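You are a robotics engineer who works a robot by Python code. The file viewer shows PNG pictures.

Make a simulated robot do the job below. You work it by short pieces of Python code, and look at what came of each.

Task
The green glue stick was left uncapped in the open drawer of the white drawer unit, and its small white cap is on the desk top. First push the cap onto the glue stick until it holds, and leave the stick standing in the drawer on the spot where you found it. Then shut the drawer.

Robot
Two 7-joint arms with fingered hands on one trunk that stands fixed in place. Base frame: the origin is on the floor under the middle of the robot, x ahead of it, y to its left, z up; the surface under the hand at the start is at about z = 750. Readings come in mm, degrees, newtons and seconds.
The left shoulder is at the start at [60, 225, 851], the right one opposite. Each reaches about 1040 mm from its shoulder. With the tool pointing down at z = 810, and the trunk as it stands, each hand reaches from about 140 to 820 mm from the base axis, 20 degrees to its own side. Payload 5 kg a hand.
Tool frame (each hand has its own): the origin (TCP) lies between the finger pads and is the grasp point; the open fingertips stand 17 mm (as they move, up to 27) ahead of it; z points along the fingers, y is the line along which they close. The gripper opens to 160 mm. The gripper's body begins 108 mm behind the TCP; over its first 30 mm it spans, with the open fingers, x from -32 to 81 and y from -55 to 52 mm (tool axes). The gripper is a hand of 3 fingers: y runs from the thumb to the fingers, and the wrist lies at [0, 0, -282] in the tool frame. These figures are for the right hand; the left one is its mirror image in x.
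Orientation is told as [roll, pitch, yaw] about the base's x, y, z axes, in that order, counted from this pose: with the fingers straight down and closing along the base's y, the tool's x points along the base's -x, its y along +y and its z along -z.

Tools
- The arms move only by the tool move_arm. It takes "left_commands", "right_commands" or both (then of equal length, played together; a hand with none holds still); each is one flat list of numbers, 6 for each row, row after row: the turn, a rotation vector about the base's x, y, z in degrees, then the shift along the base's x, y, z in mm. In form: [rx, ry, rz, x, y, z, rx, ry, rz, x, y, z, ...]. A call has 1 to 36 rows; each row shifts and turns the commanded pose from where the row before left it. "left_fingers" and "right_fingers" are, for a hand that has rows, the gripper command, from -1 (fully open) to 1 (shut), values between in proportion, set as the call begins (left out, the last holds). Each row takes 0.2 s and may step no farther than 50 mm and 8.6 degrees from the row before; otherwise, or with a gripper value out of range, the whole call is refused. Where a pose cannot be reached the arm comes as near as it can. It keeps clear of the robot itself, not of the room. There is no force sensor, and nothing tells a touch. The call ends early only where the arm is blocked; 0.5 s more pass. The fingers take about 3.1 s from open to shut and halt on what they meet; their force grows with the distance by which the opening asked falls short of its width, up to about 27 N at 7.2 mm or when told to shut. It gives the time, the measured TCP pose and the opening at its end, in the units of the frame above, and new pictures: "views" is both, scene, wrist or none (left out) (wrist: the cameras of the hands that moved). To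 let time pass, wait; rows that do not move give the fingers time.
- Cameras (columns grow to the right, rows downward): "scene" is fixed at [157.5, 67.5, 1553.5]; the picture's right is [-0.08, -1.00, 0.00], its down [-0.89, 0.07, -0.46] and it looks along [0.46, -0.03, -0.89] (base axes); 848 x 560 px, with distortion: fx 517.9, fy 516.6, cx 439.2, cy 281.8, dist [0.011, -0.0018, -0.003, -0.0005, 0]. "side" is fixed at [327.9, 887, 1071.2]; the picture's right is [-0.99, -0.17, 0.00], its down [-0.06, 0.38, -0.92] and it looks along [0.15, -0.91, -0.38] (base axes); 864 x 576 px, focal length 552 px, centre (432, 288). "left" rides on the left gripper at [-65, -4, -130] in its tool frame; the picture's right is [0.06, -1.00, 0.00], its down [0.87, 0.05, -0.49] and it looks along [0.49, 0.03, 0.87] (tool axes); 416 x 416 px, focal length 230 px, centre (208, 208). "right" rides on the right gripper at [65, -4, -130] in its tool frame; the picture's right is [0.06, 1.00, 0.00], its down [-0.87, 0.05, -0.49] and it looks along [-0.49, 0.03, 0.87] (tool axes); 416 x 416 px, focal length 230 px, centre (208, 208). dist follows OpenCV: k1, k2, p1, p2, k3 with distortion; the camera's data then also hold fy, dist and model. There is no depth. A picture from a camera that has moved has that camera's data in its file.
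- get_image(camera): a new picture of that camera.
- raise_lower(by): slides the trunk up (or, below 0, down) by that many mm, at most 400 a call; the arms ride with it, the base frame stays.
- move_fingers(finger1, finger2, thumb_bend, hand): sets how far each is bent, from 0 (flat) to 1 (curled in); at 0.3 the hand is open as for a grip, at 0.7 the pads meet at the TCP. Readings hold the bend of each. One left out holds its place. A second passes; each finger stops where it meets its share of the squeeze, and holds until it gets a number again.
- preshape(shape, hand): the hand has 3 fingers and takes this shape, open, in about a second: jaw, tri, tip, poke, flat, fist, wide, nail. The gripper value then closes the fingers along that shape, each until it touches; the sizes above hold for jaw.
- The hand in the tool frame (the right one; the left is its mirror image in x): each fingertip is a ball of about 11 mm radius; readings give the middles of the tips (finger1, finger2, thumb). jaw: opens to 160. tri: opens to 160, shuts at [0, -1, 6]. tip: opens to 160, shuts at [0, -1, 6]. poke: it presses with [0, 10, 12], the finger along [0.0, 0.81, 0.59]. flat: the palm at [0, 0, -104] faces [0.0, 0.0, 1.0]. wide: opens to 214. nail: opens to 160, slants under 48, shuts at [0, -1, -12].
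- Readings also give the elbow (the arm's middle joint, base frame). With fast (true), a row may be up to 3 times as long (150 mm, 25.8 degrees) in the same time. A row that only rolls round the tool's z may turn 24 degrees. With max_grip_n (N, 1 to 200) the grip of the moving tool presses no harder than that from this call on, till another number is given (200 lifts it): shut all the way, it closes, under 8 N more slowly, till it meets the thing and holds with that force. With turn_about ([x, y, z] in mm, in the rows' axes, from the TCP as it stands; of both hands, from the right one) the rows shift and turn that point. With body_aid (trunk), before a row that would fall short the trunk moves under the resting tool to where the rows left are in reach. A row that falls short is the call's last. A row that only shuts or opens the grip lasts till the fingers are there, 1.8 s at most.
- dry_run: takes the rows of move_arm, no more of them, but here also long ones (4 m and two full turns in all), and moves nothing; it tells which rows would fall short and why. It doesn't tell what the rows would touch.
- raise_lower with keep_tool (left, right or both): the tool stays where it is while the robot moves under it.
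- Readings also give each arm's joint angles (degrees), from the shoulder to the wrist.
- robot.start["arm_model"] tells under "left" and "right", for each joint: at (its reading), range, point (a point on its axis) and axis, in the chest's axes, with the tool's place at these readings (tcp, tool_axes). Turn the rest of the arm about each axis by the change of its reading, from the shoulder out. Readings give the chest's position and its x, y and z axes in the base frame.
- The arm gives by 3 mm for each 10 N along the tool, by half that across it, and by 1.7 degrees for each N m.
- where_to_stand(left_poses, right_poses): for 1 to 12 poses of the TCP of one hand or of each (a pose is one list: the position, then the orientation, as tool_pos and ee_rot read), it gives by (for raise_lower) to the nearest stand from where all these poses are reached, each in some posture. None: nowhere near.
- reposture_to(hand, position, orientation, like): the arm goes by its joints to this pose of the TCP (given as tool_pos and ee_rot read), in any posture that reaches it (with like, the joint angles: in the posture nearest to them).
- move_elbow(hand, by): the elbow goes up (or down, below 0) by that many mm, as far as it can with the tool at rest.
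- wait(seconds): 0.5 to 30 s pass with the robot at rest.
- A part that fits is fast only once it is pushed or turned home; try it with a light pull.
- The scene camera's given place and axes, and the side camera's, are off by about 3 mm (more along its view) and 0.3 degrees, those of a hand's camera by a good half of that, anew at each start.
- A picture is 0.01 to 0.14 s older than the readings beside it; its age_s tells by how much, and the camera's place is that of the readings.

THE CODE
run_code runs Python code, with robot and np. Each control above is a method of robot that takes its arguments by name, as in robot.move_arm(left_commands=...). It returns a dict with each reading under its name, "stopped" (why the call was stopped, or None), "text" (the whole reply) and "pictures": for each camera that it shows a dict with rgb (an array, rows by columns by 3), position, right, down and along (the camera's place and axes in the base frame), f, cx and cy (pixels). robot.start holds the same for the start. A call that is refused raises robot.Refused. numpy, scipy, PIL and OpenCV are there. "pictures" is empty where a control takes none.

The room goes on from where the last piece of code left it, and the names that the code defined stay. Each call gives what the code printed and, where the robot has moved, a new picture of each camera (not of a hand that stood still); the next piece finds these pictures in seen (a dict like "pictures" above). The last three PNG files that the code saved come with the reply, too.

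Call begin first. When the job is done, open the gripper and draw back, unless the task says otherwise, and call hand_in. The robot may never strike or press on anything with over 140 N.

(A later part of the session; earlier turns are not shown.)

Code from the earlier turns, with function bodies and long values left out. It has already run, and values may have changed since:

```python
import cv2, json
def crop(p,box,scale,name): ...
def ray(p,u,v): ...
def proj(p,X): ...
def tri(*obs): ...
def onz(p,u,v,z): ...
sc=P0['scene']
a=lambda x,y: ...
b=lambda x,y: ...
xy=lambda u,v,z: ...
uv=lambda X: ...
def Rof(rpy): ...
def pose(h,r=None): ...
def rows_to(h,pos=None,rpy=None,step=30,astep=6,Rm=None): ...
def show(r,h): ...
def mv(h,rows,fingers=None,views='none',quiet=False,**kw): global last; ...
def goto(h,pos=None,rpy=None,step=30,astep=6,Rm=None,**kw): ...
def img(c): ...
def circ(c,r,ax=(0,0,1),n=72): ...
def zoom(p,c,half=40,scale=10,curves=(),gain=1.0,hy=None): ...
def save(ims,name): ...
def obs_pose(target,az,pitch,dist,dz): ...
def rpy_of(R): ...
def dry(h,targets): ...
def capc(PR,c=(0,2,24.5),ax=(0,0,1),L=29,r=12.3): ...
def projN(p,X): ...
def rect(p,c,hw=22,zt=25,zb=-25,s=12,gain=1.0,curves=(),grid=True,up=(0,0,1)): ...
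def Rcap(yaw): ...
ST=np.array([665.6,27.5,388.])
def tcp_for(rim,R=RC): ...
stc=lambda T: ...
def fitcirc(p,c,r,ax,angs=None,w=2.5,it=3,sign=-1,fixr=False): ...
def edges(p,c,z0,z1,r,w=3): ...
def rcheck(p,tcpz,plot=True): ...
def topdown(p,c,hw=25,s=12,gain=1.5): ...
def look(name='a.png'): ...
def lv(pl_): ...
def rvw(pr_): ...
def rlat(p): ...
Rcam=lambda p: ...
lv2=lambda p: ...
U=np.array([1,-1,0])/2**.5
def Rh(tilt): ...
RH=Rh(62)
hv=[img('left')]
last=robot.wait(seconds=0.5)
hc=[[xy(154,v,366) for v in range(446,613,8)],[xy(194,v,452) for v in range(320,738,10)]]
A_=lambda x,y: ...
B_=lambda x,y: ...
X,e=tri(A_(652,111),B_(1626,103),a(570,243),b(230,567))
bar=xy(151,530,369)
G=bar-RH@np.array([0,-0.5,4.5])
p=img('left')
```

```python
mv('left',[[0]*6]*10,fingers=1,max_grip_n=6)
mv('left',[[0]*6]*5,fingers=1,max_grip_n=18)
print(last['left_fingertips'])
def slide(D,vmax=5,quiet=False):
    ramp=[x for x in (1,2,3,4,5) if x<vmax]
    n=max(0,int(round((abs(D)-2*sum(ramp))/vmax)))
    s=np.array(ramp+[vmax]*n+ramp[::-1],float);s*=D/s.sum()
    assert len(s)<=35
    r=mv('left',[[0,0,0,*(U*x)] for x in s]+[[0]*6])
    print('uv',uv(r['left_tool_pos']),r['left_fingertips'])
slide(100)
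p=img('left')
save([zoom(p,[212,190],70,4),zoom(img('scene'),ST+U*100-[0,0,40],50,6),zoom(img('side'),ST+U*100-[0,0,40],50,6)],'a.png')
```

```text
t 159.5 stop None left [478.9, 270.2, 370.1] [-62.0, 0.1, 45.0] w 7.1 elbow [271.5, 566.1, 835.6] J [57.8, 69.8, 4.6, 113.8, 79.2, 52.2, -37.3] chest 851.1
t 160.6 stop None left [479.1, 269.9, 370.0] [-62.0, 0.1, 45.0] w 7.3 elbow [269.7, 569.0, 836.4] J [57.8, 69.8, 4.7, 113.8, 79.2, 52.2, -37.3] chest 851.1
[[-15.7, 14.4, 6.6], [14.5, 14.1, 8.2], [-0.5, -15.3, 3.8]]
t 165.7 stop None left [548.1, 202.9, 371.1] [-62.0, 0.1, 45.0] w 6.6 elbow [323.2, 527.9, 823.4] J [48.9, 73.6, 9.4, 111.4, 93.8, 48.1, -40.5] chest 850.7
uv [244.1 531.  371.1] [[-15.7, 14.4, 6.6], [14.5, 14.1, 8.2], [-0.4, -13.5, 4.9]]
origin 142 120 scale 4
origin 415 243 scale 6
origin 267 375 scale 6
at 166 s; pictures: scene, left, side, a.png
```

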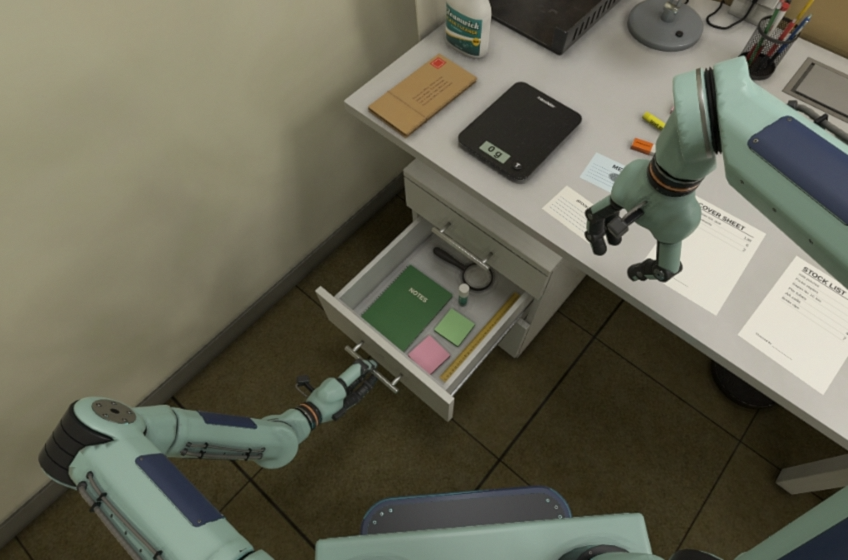

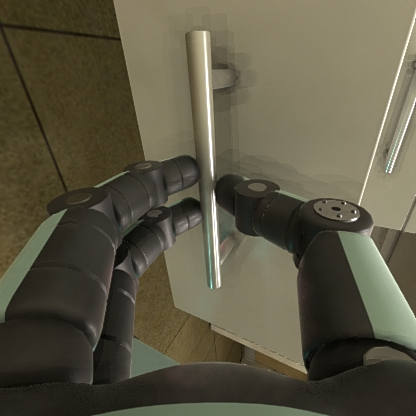

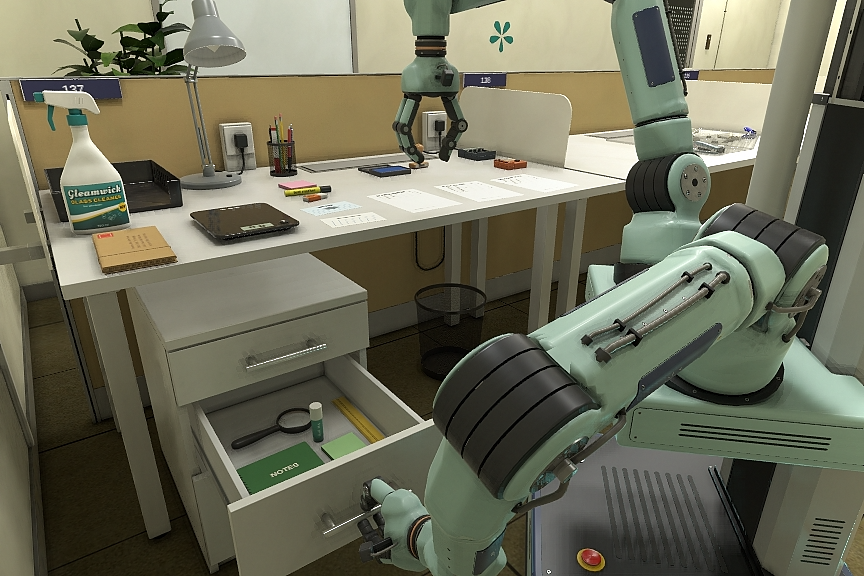

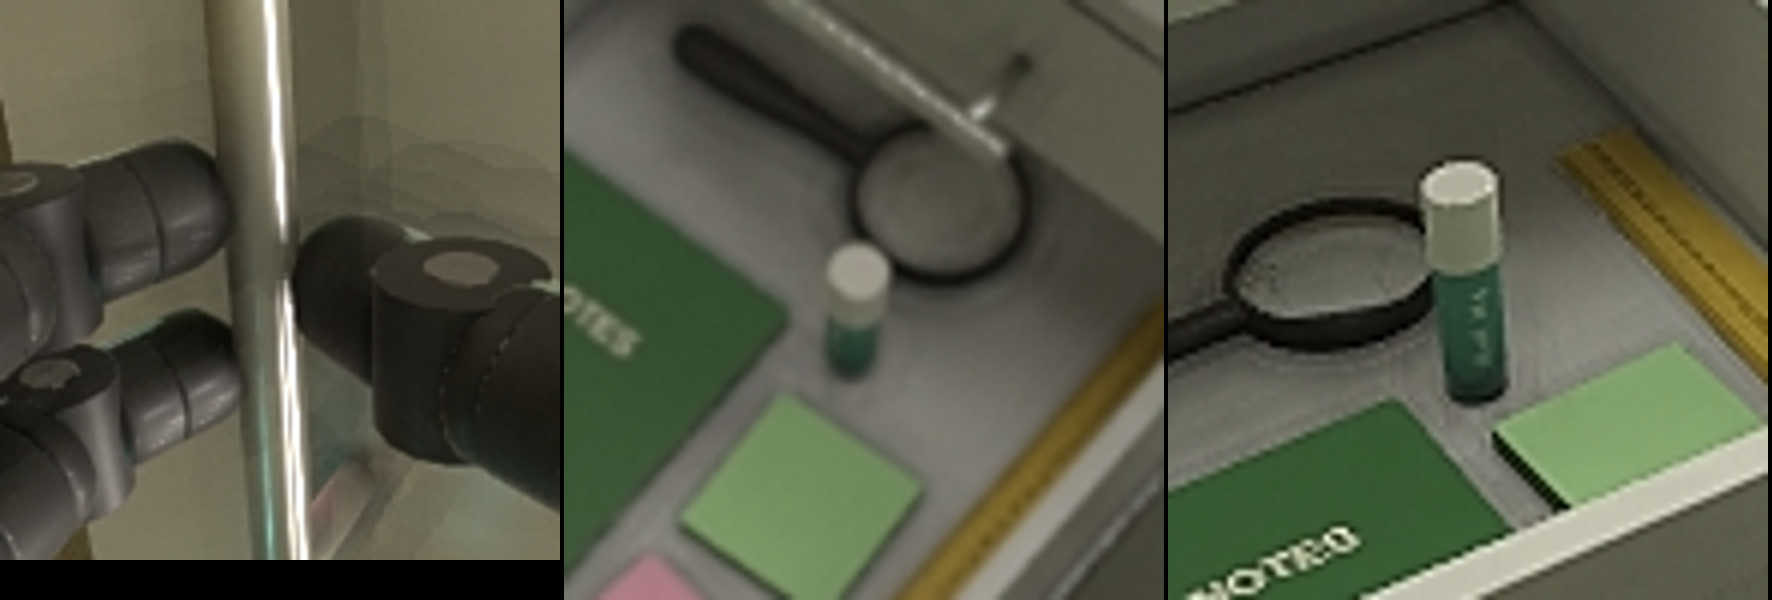

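```python
slide(115)
p1=img('side')
slide(120)
p=img('left')
save([zoom(p,[212,190],70,4),zoom(p1,ST+U*215-[0,0,20],50,6),zoom(img('side'),ST+U*250,50,6)],'a.png')
```

```text
t 171.4 stop None left [627.5, 120.7, 370.3] [-61.9, 0.1, 45.1] w 6.6 elbow [382.5, 461.2, 809.2] J [37.2, 78.3, 13.2, 103.8, 107.4, 44.3, -40.4] chest 849.2
uv [358.4 529.1 370.3] [[-15.7, 14.4, 6.6], [14.5, 14.1, 8.2], [-0.4, -13.5, 4.9]]
t 177.4 stop None left [711.9, 37.0, 369.7] [-61.9, 0.1, 45.0] w 6.6 elbow [427.8, 382.3, 798.0] J [25.7, 84.6, 16.1, 89.7, 115.6, 37.6, -34.2] chest 853.1
uv [477.2 529.6 369.7] [[-15.7, 14.4, 6.6], [14.5, 14.1, 8.2], [-0.4, -13.5, 4.9]]
origin 142 120 scale 4
origin 245 342 scale 6
origin 238 328 scale 6
at 177 s; pictures: scene, left, side, a.png
```

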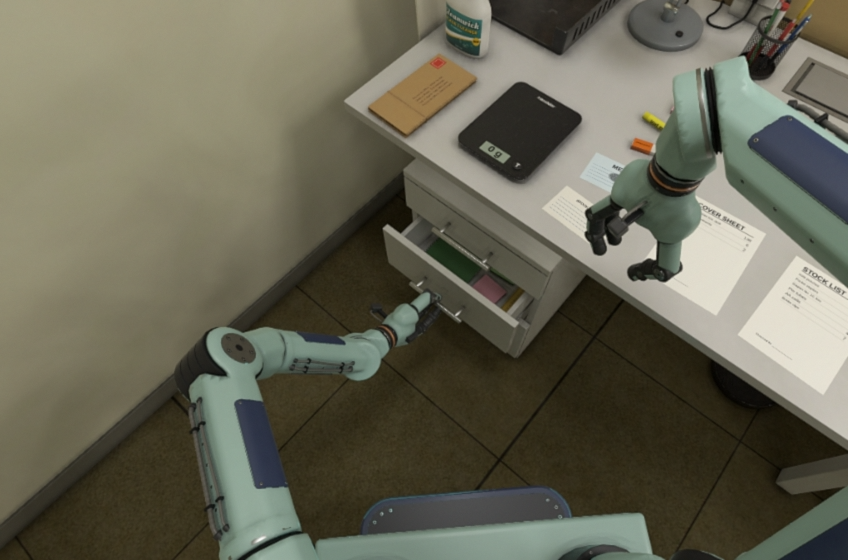

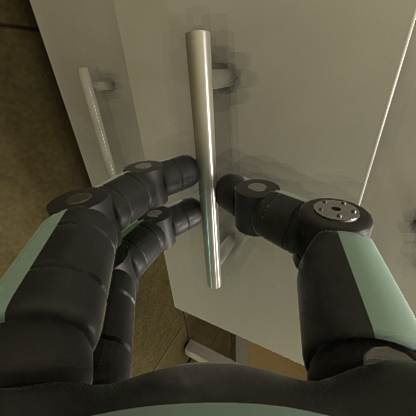

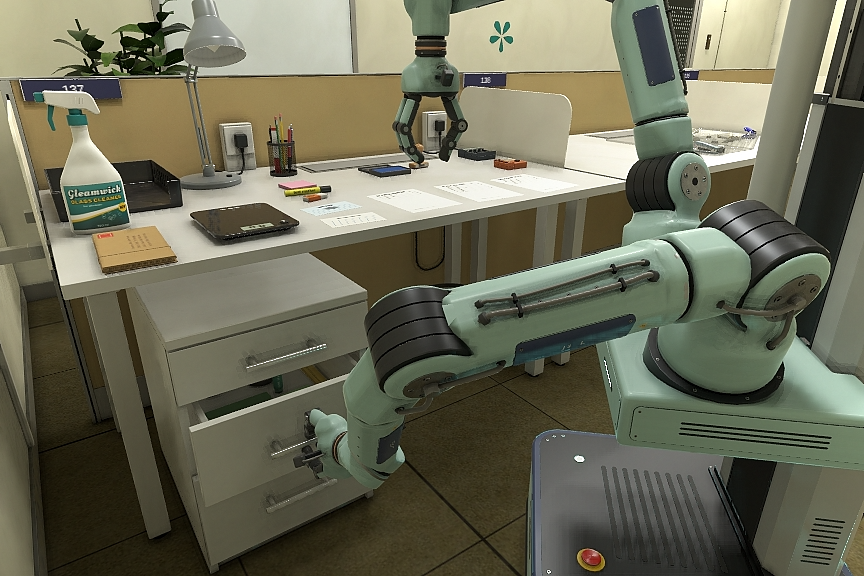

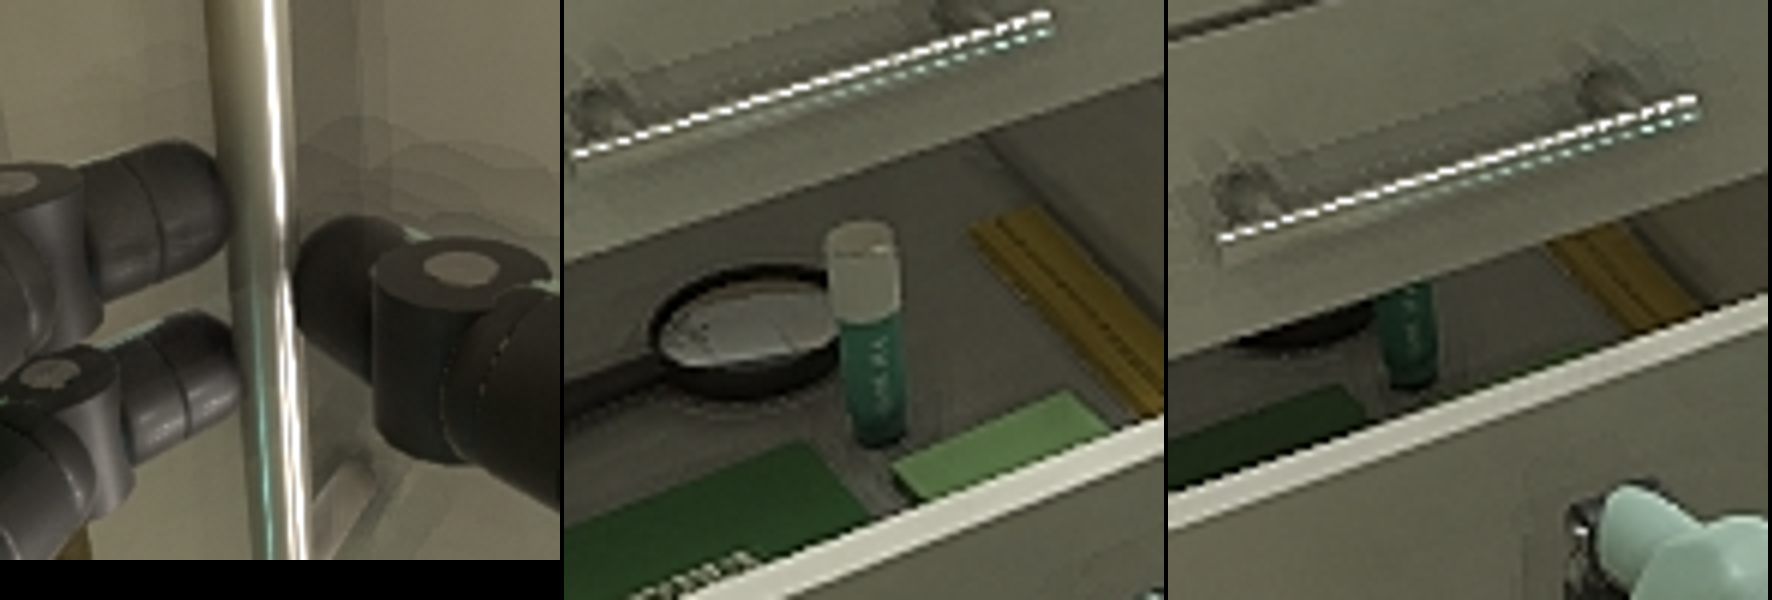

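```python
slide(72,vmax=4)
p=img('left')
save([zoom(p,[208,208],208,2),zoom(img('side'),[270,420],120,4,hy=100,gain=1.4)],'a.png')
```

```text
t 181.9 stop None left [760.9, -12.4, 371.1] [-62.0, 0.2, 45.1] w 6.6 elbow [444.9, 331.4, 782.3] J [19.7, 88.6, 18.6, 79.0, 117.7, 31.1, -28.0] chest 849.1
uv [546.8 529.3 371.1] [[-15.7, 14.4, 6.6], [14.5, 14.1, 8.2], [-0.4, -13.5, 4.9]]
origin 0 0 scale 2
origin 150 320 scale 4
at 182 s; pictures: scene, left, side, a.png
```

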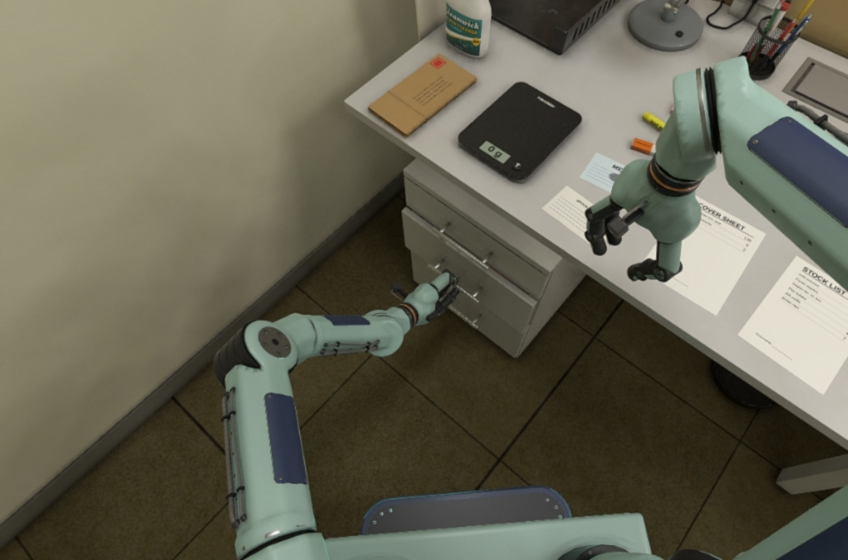

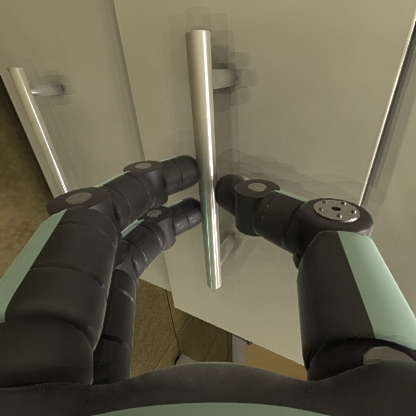

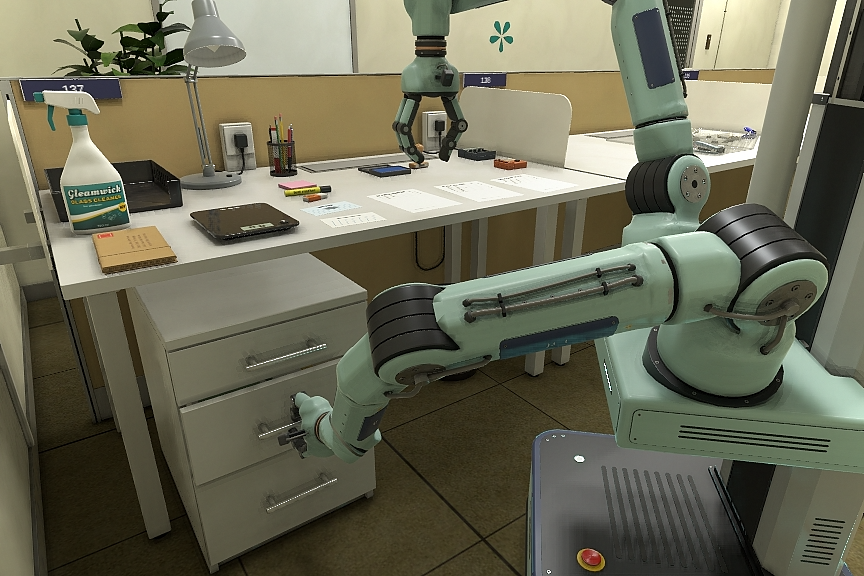

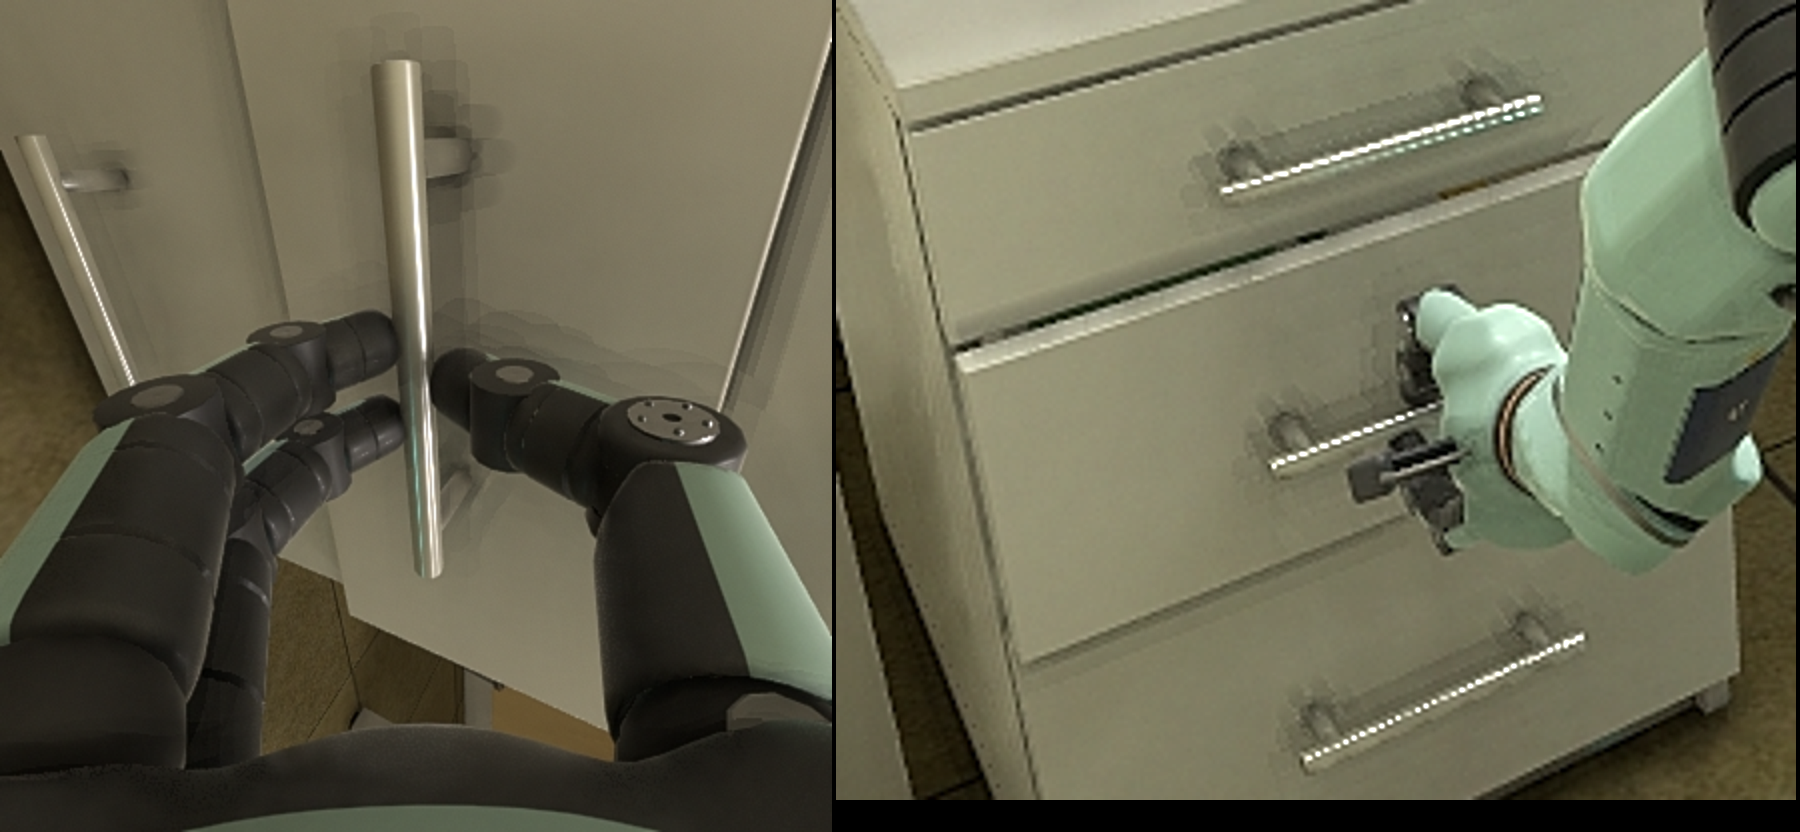

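```python
def gray(p):return np.asarray(p['rgb']).astype(np.float32).mean(2)
def shift(pa,pb,box):
    x0,y0,x1,y1=box;A=gray(pa)[y0:y1,x0:x1];Bb=gray(pb)[y0:y1,x0:x1]
    W=np.eye(2,3,dtype=np.float32)
    try: cv2.findTransformECC(A,Bb,W,cv2.MOTION_TRANSLATION,(3,100,1e-5),None,3)
    except Exception as e: return None
    return W[:,2]
mv('left',[[0,0,0,*(U*2)]]*6+[[0]*6]*2);print(uv(last['left_tool_pos']))
pp=img('left');steps=[pp]
for i in range(5):
    mv('left',[[0,0,0,*(U*1.5)]]*2+[[0]*6]*2,quiet=True)
    p=img('left');s=shift(pp,p,(2,55,80,125));print(i,uv(last['left_tool_pos']),s,shift(pp,p,(170,20,260,110)));pp=p;steps.append(p)
    if s is not None and np.linalg.norm(s)<0.7:break
save([zoom(p,[208,208],208,2),zoom(img('side'),[270,420],120,4,hy=100,gain=1.4)],'a.png')
```

```text
t 183.8 stop None left [774.2, -24.0, 370.5] [-62.2, 0.0, 45.1] w 6.3 elbow [441.8, 320.8, 773.3] J [18.9, 90.4, 19.8, 75.6, 117.1, 29.2, -26.3] chest 850.9
[564.4 530.5 370.5]
0 [567.  528.9 369.9] [-1.16  0.23] [-0.21  0.02]
1 [566.7 529.  370.2] [-0.99  0.37] [-0.42  0.16]
2 [568.8 529.6 369.6] [-0.56  0.1 ] [-1.2  0.2]
origin 0 0 scale 2
origin 150 320 scale 4
at 187 s; pictures: scene, left, side, a.png
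```

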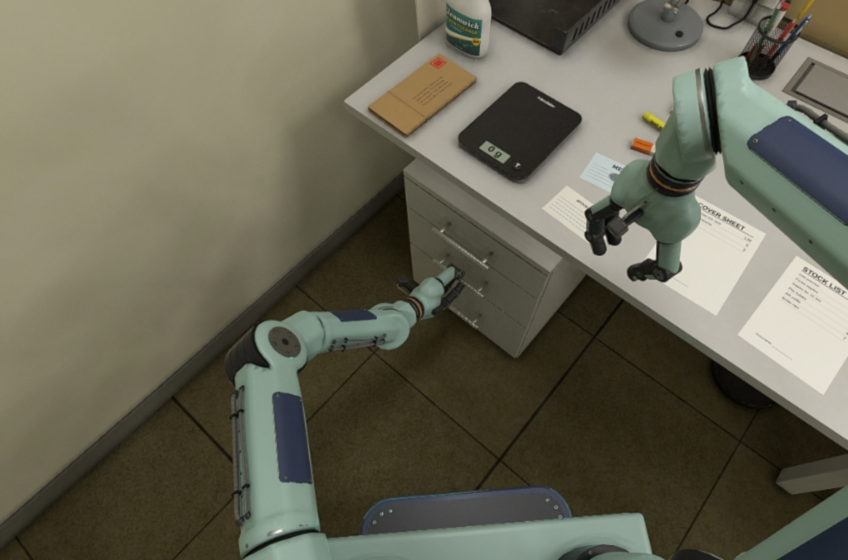

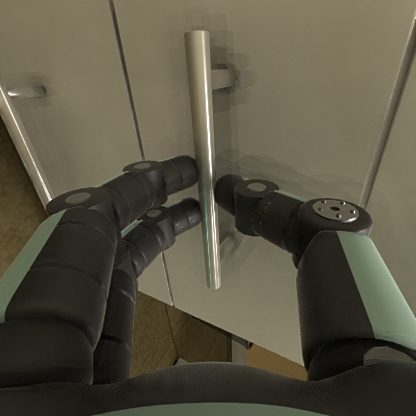

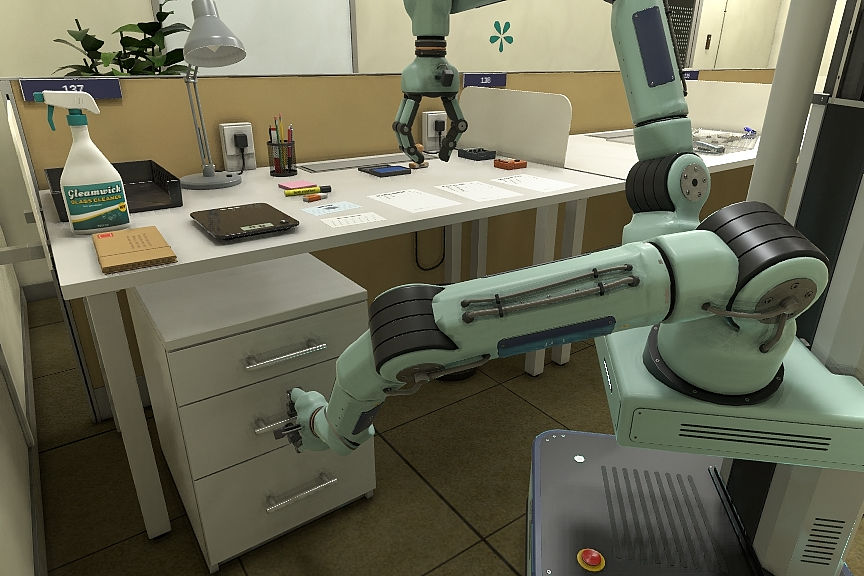

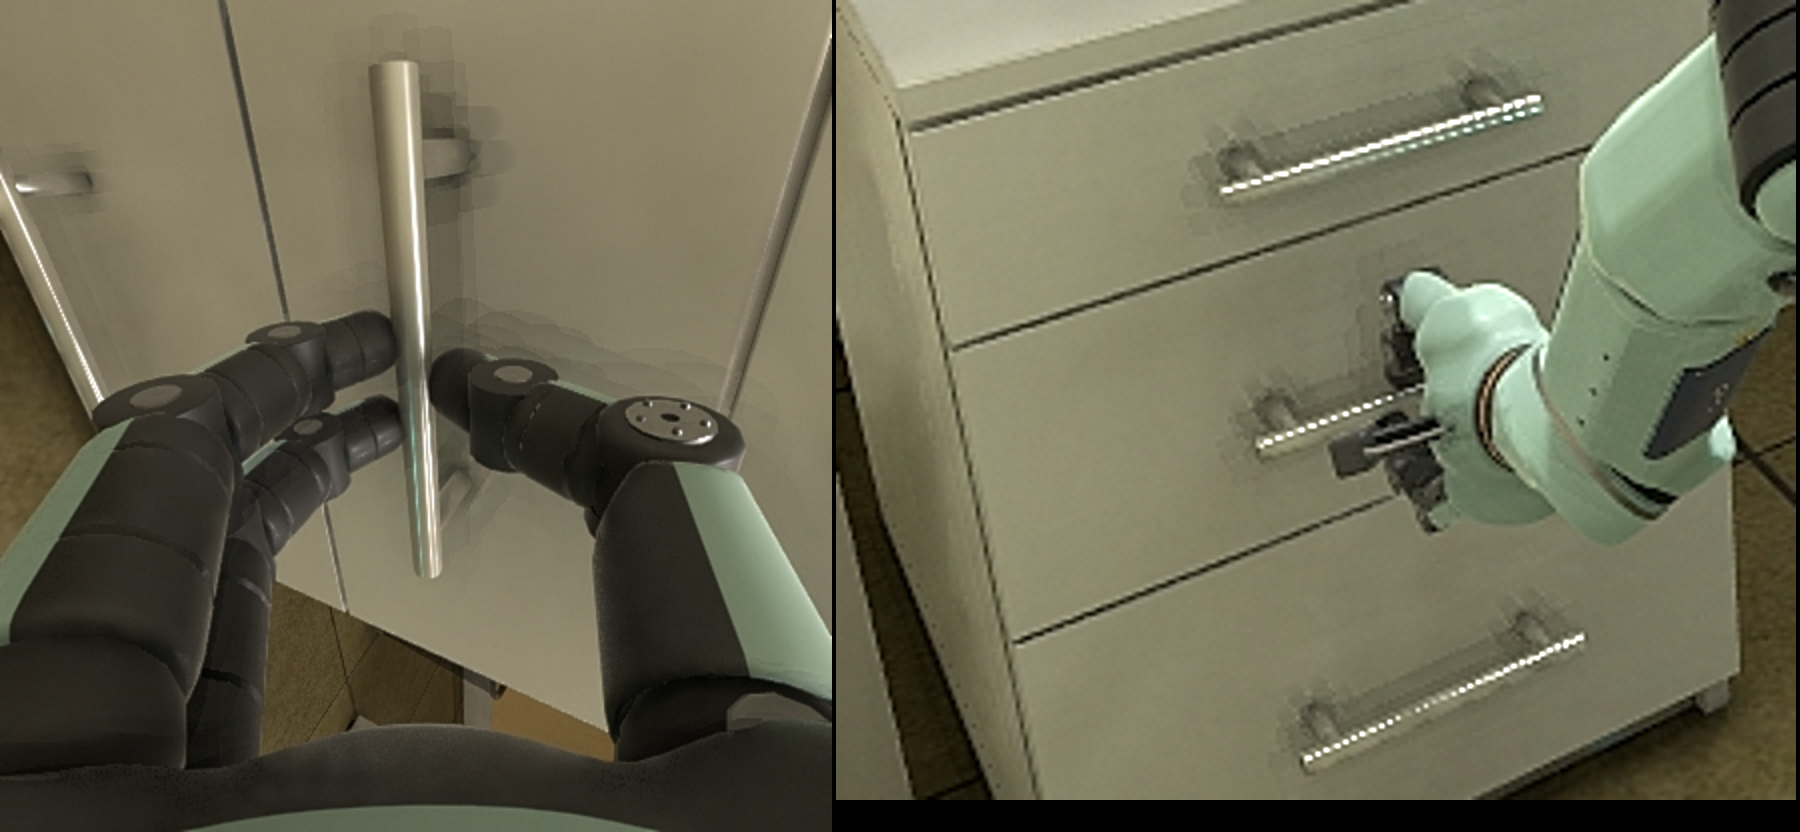

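```python
mv('left',[[0,0,0,*(-U*1.5)]]*4+[[0]*6]*2)
mv('left',[[0]*6]*6,fingers=0.6)
mv('left',[[0,0,0,*(-RH[:,2]*8)]]*8)
goto('left',xy(380,529,480),Rm=RH,step=20)
mv('left',[[0]*6]*8,fingers=-1)
mv('right',[[0,0,0,0,0,10]]*6,fingers=-1)
last=robot.wait(seconds=2)
p=img('left');q=img('side')
save([zoom(p,[208,208],208,2),zoom(q,[270,420],120,4,hy=110,gain=1.4)],'a.png')
s0=np.asarray(sc['rgb']);s1=np.asarray(img('scene')['rgb'])
save([s0[:330,330:],s1[:330,330:]],'b.png')
```

```text
t 188.5 stop None left [776.8, -27.0, 370.6] [-61.9, 0.1, 45.0] w 6.4 elbow [446.5, 317.4, 775.4] J [18.3, 90.3, 19.5, 75.3, 117.5, 28.9, -25.9] chest 850.9
t 191.3 stop None left [773.3, -25.1, 371.2] [-61.8, 0.2, 45.0] w 31.6 elbow [443.5, 319.1, 778.1] J [18.5, 90.0, 19.5, 75.7, 117.4, 29.0, -25.9] chest 850.9
t 193.4 stop None left [734.3, 15.3, 401.8] [-61.8, 0.1, 45.1] w 31.7 elbow [439.4, 360.1, 823.1] J [21.9, 82.0, 17.0, 89.7, 120.2, 35.3, -33.1] chest 852.5
t 195.5 stop None left [642.5, 105.4, 479.3] [-61.9, 0.2, 45.0] w 31.7 elbow [388.1, 450.0, 914.4] J [31.7, 64.7, 15.3, 114.6, 116.7, 42.6, -39.4] chest 851.1
t 199.2 stop None left [642.2, 105.2, 479.6] [-61.8, 0.1, 45.0] w 160.0 elbow [388.1, 450.0, 914.4] J [31.8, 64.7, 15.4, 114.7, 116.6, 42.6, -39.4] chest 851.1
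t 200.9 stop None right [519.8, -229.9, 958.8] [0.3, 0.0, -59.9] w 125.2 elbow [169.2, -300.9, 1232.1] J [-34.0, 12.8, -22.7, 87.0, -46.8, 102.8, -48.8] chest 851.1
origin 0 0 scale 2
origin 150 310 scale 4
at 203 s; pictures: scene, right, left, side, a.png, b.png
```

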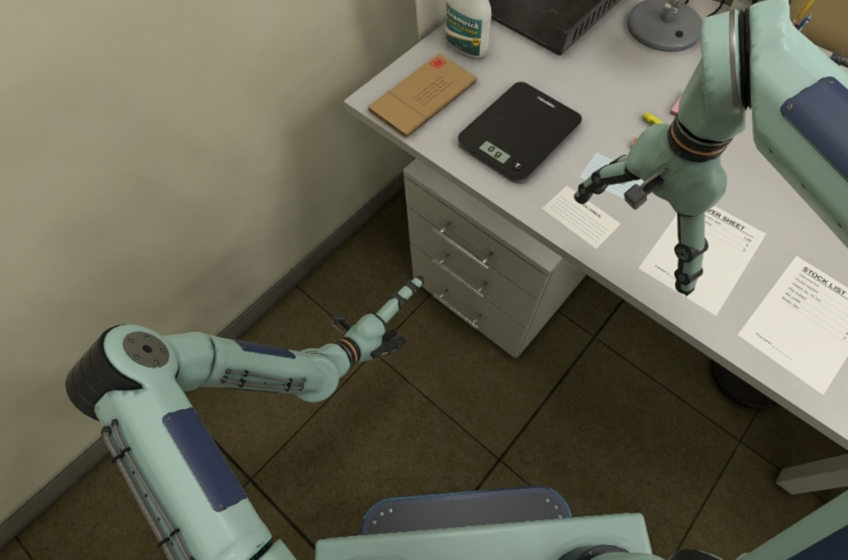

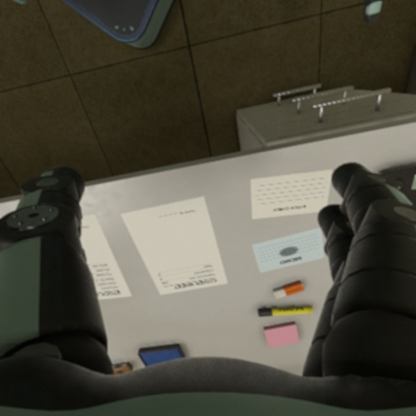

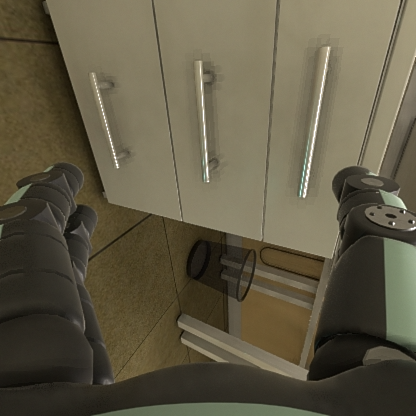

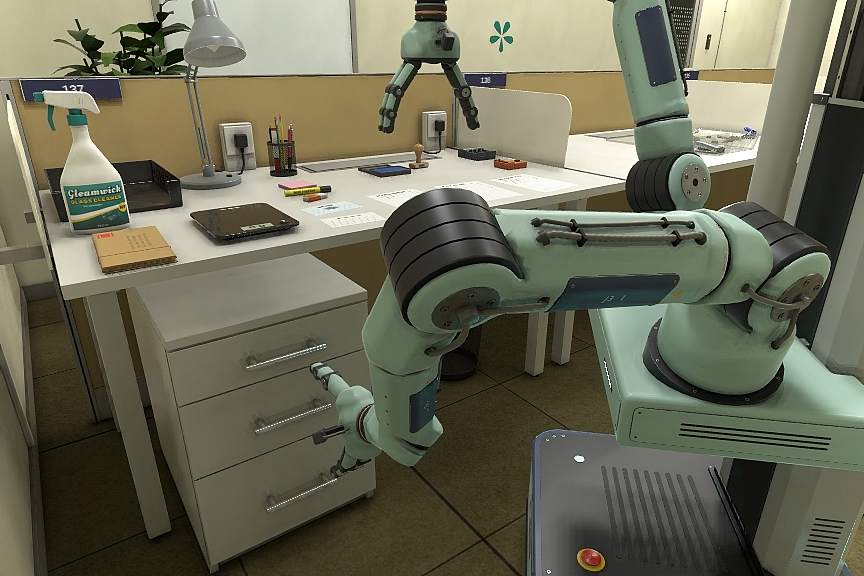

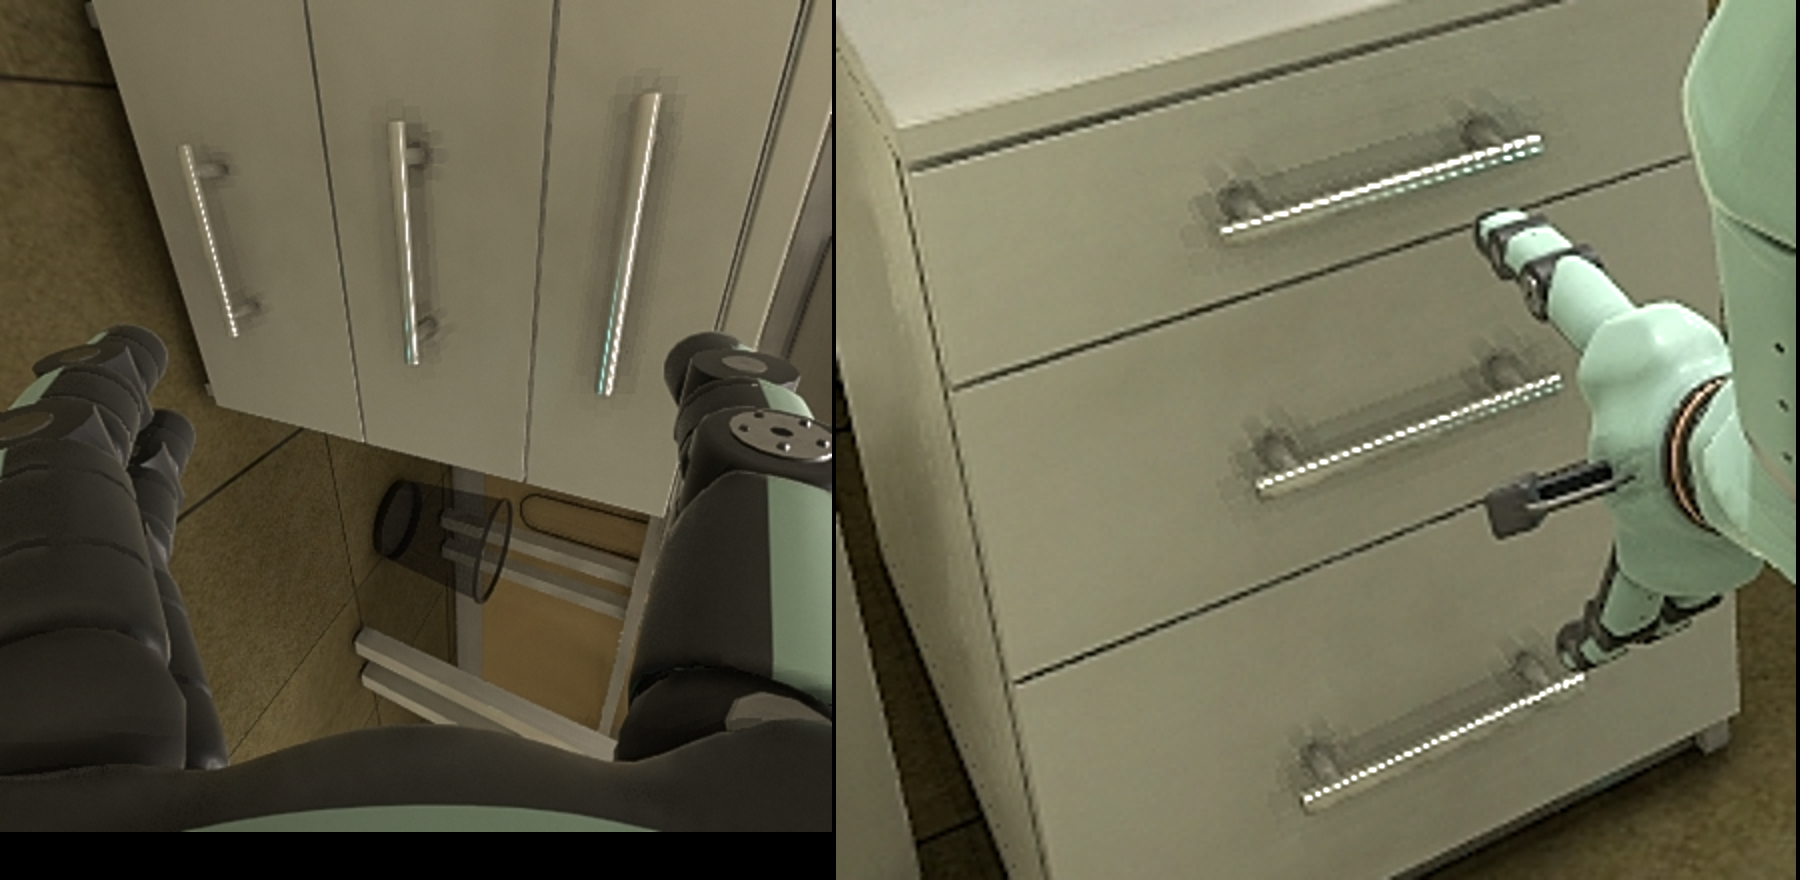

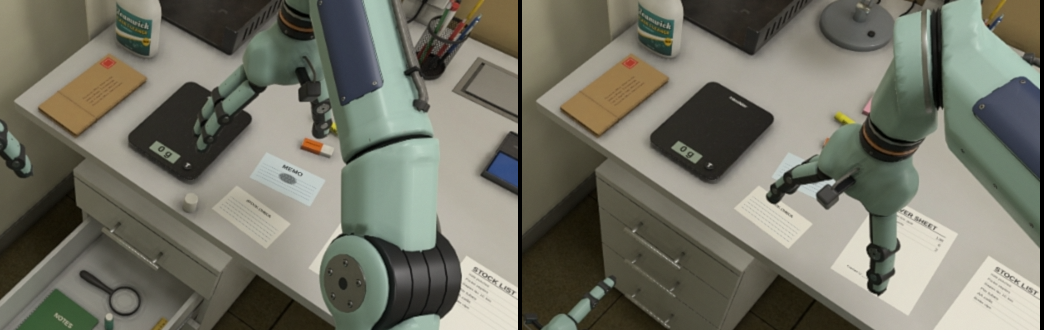

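Request:
hand_in()

```text
Handed in.
```

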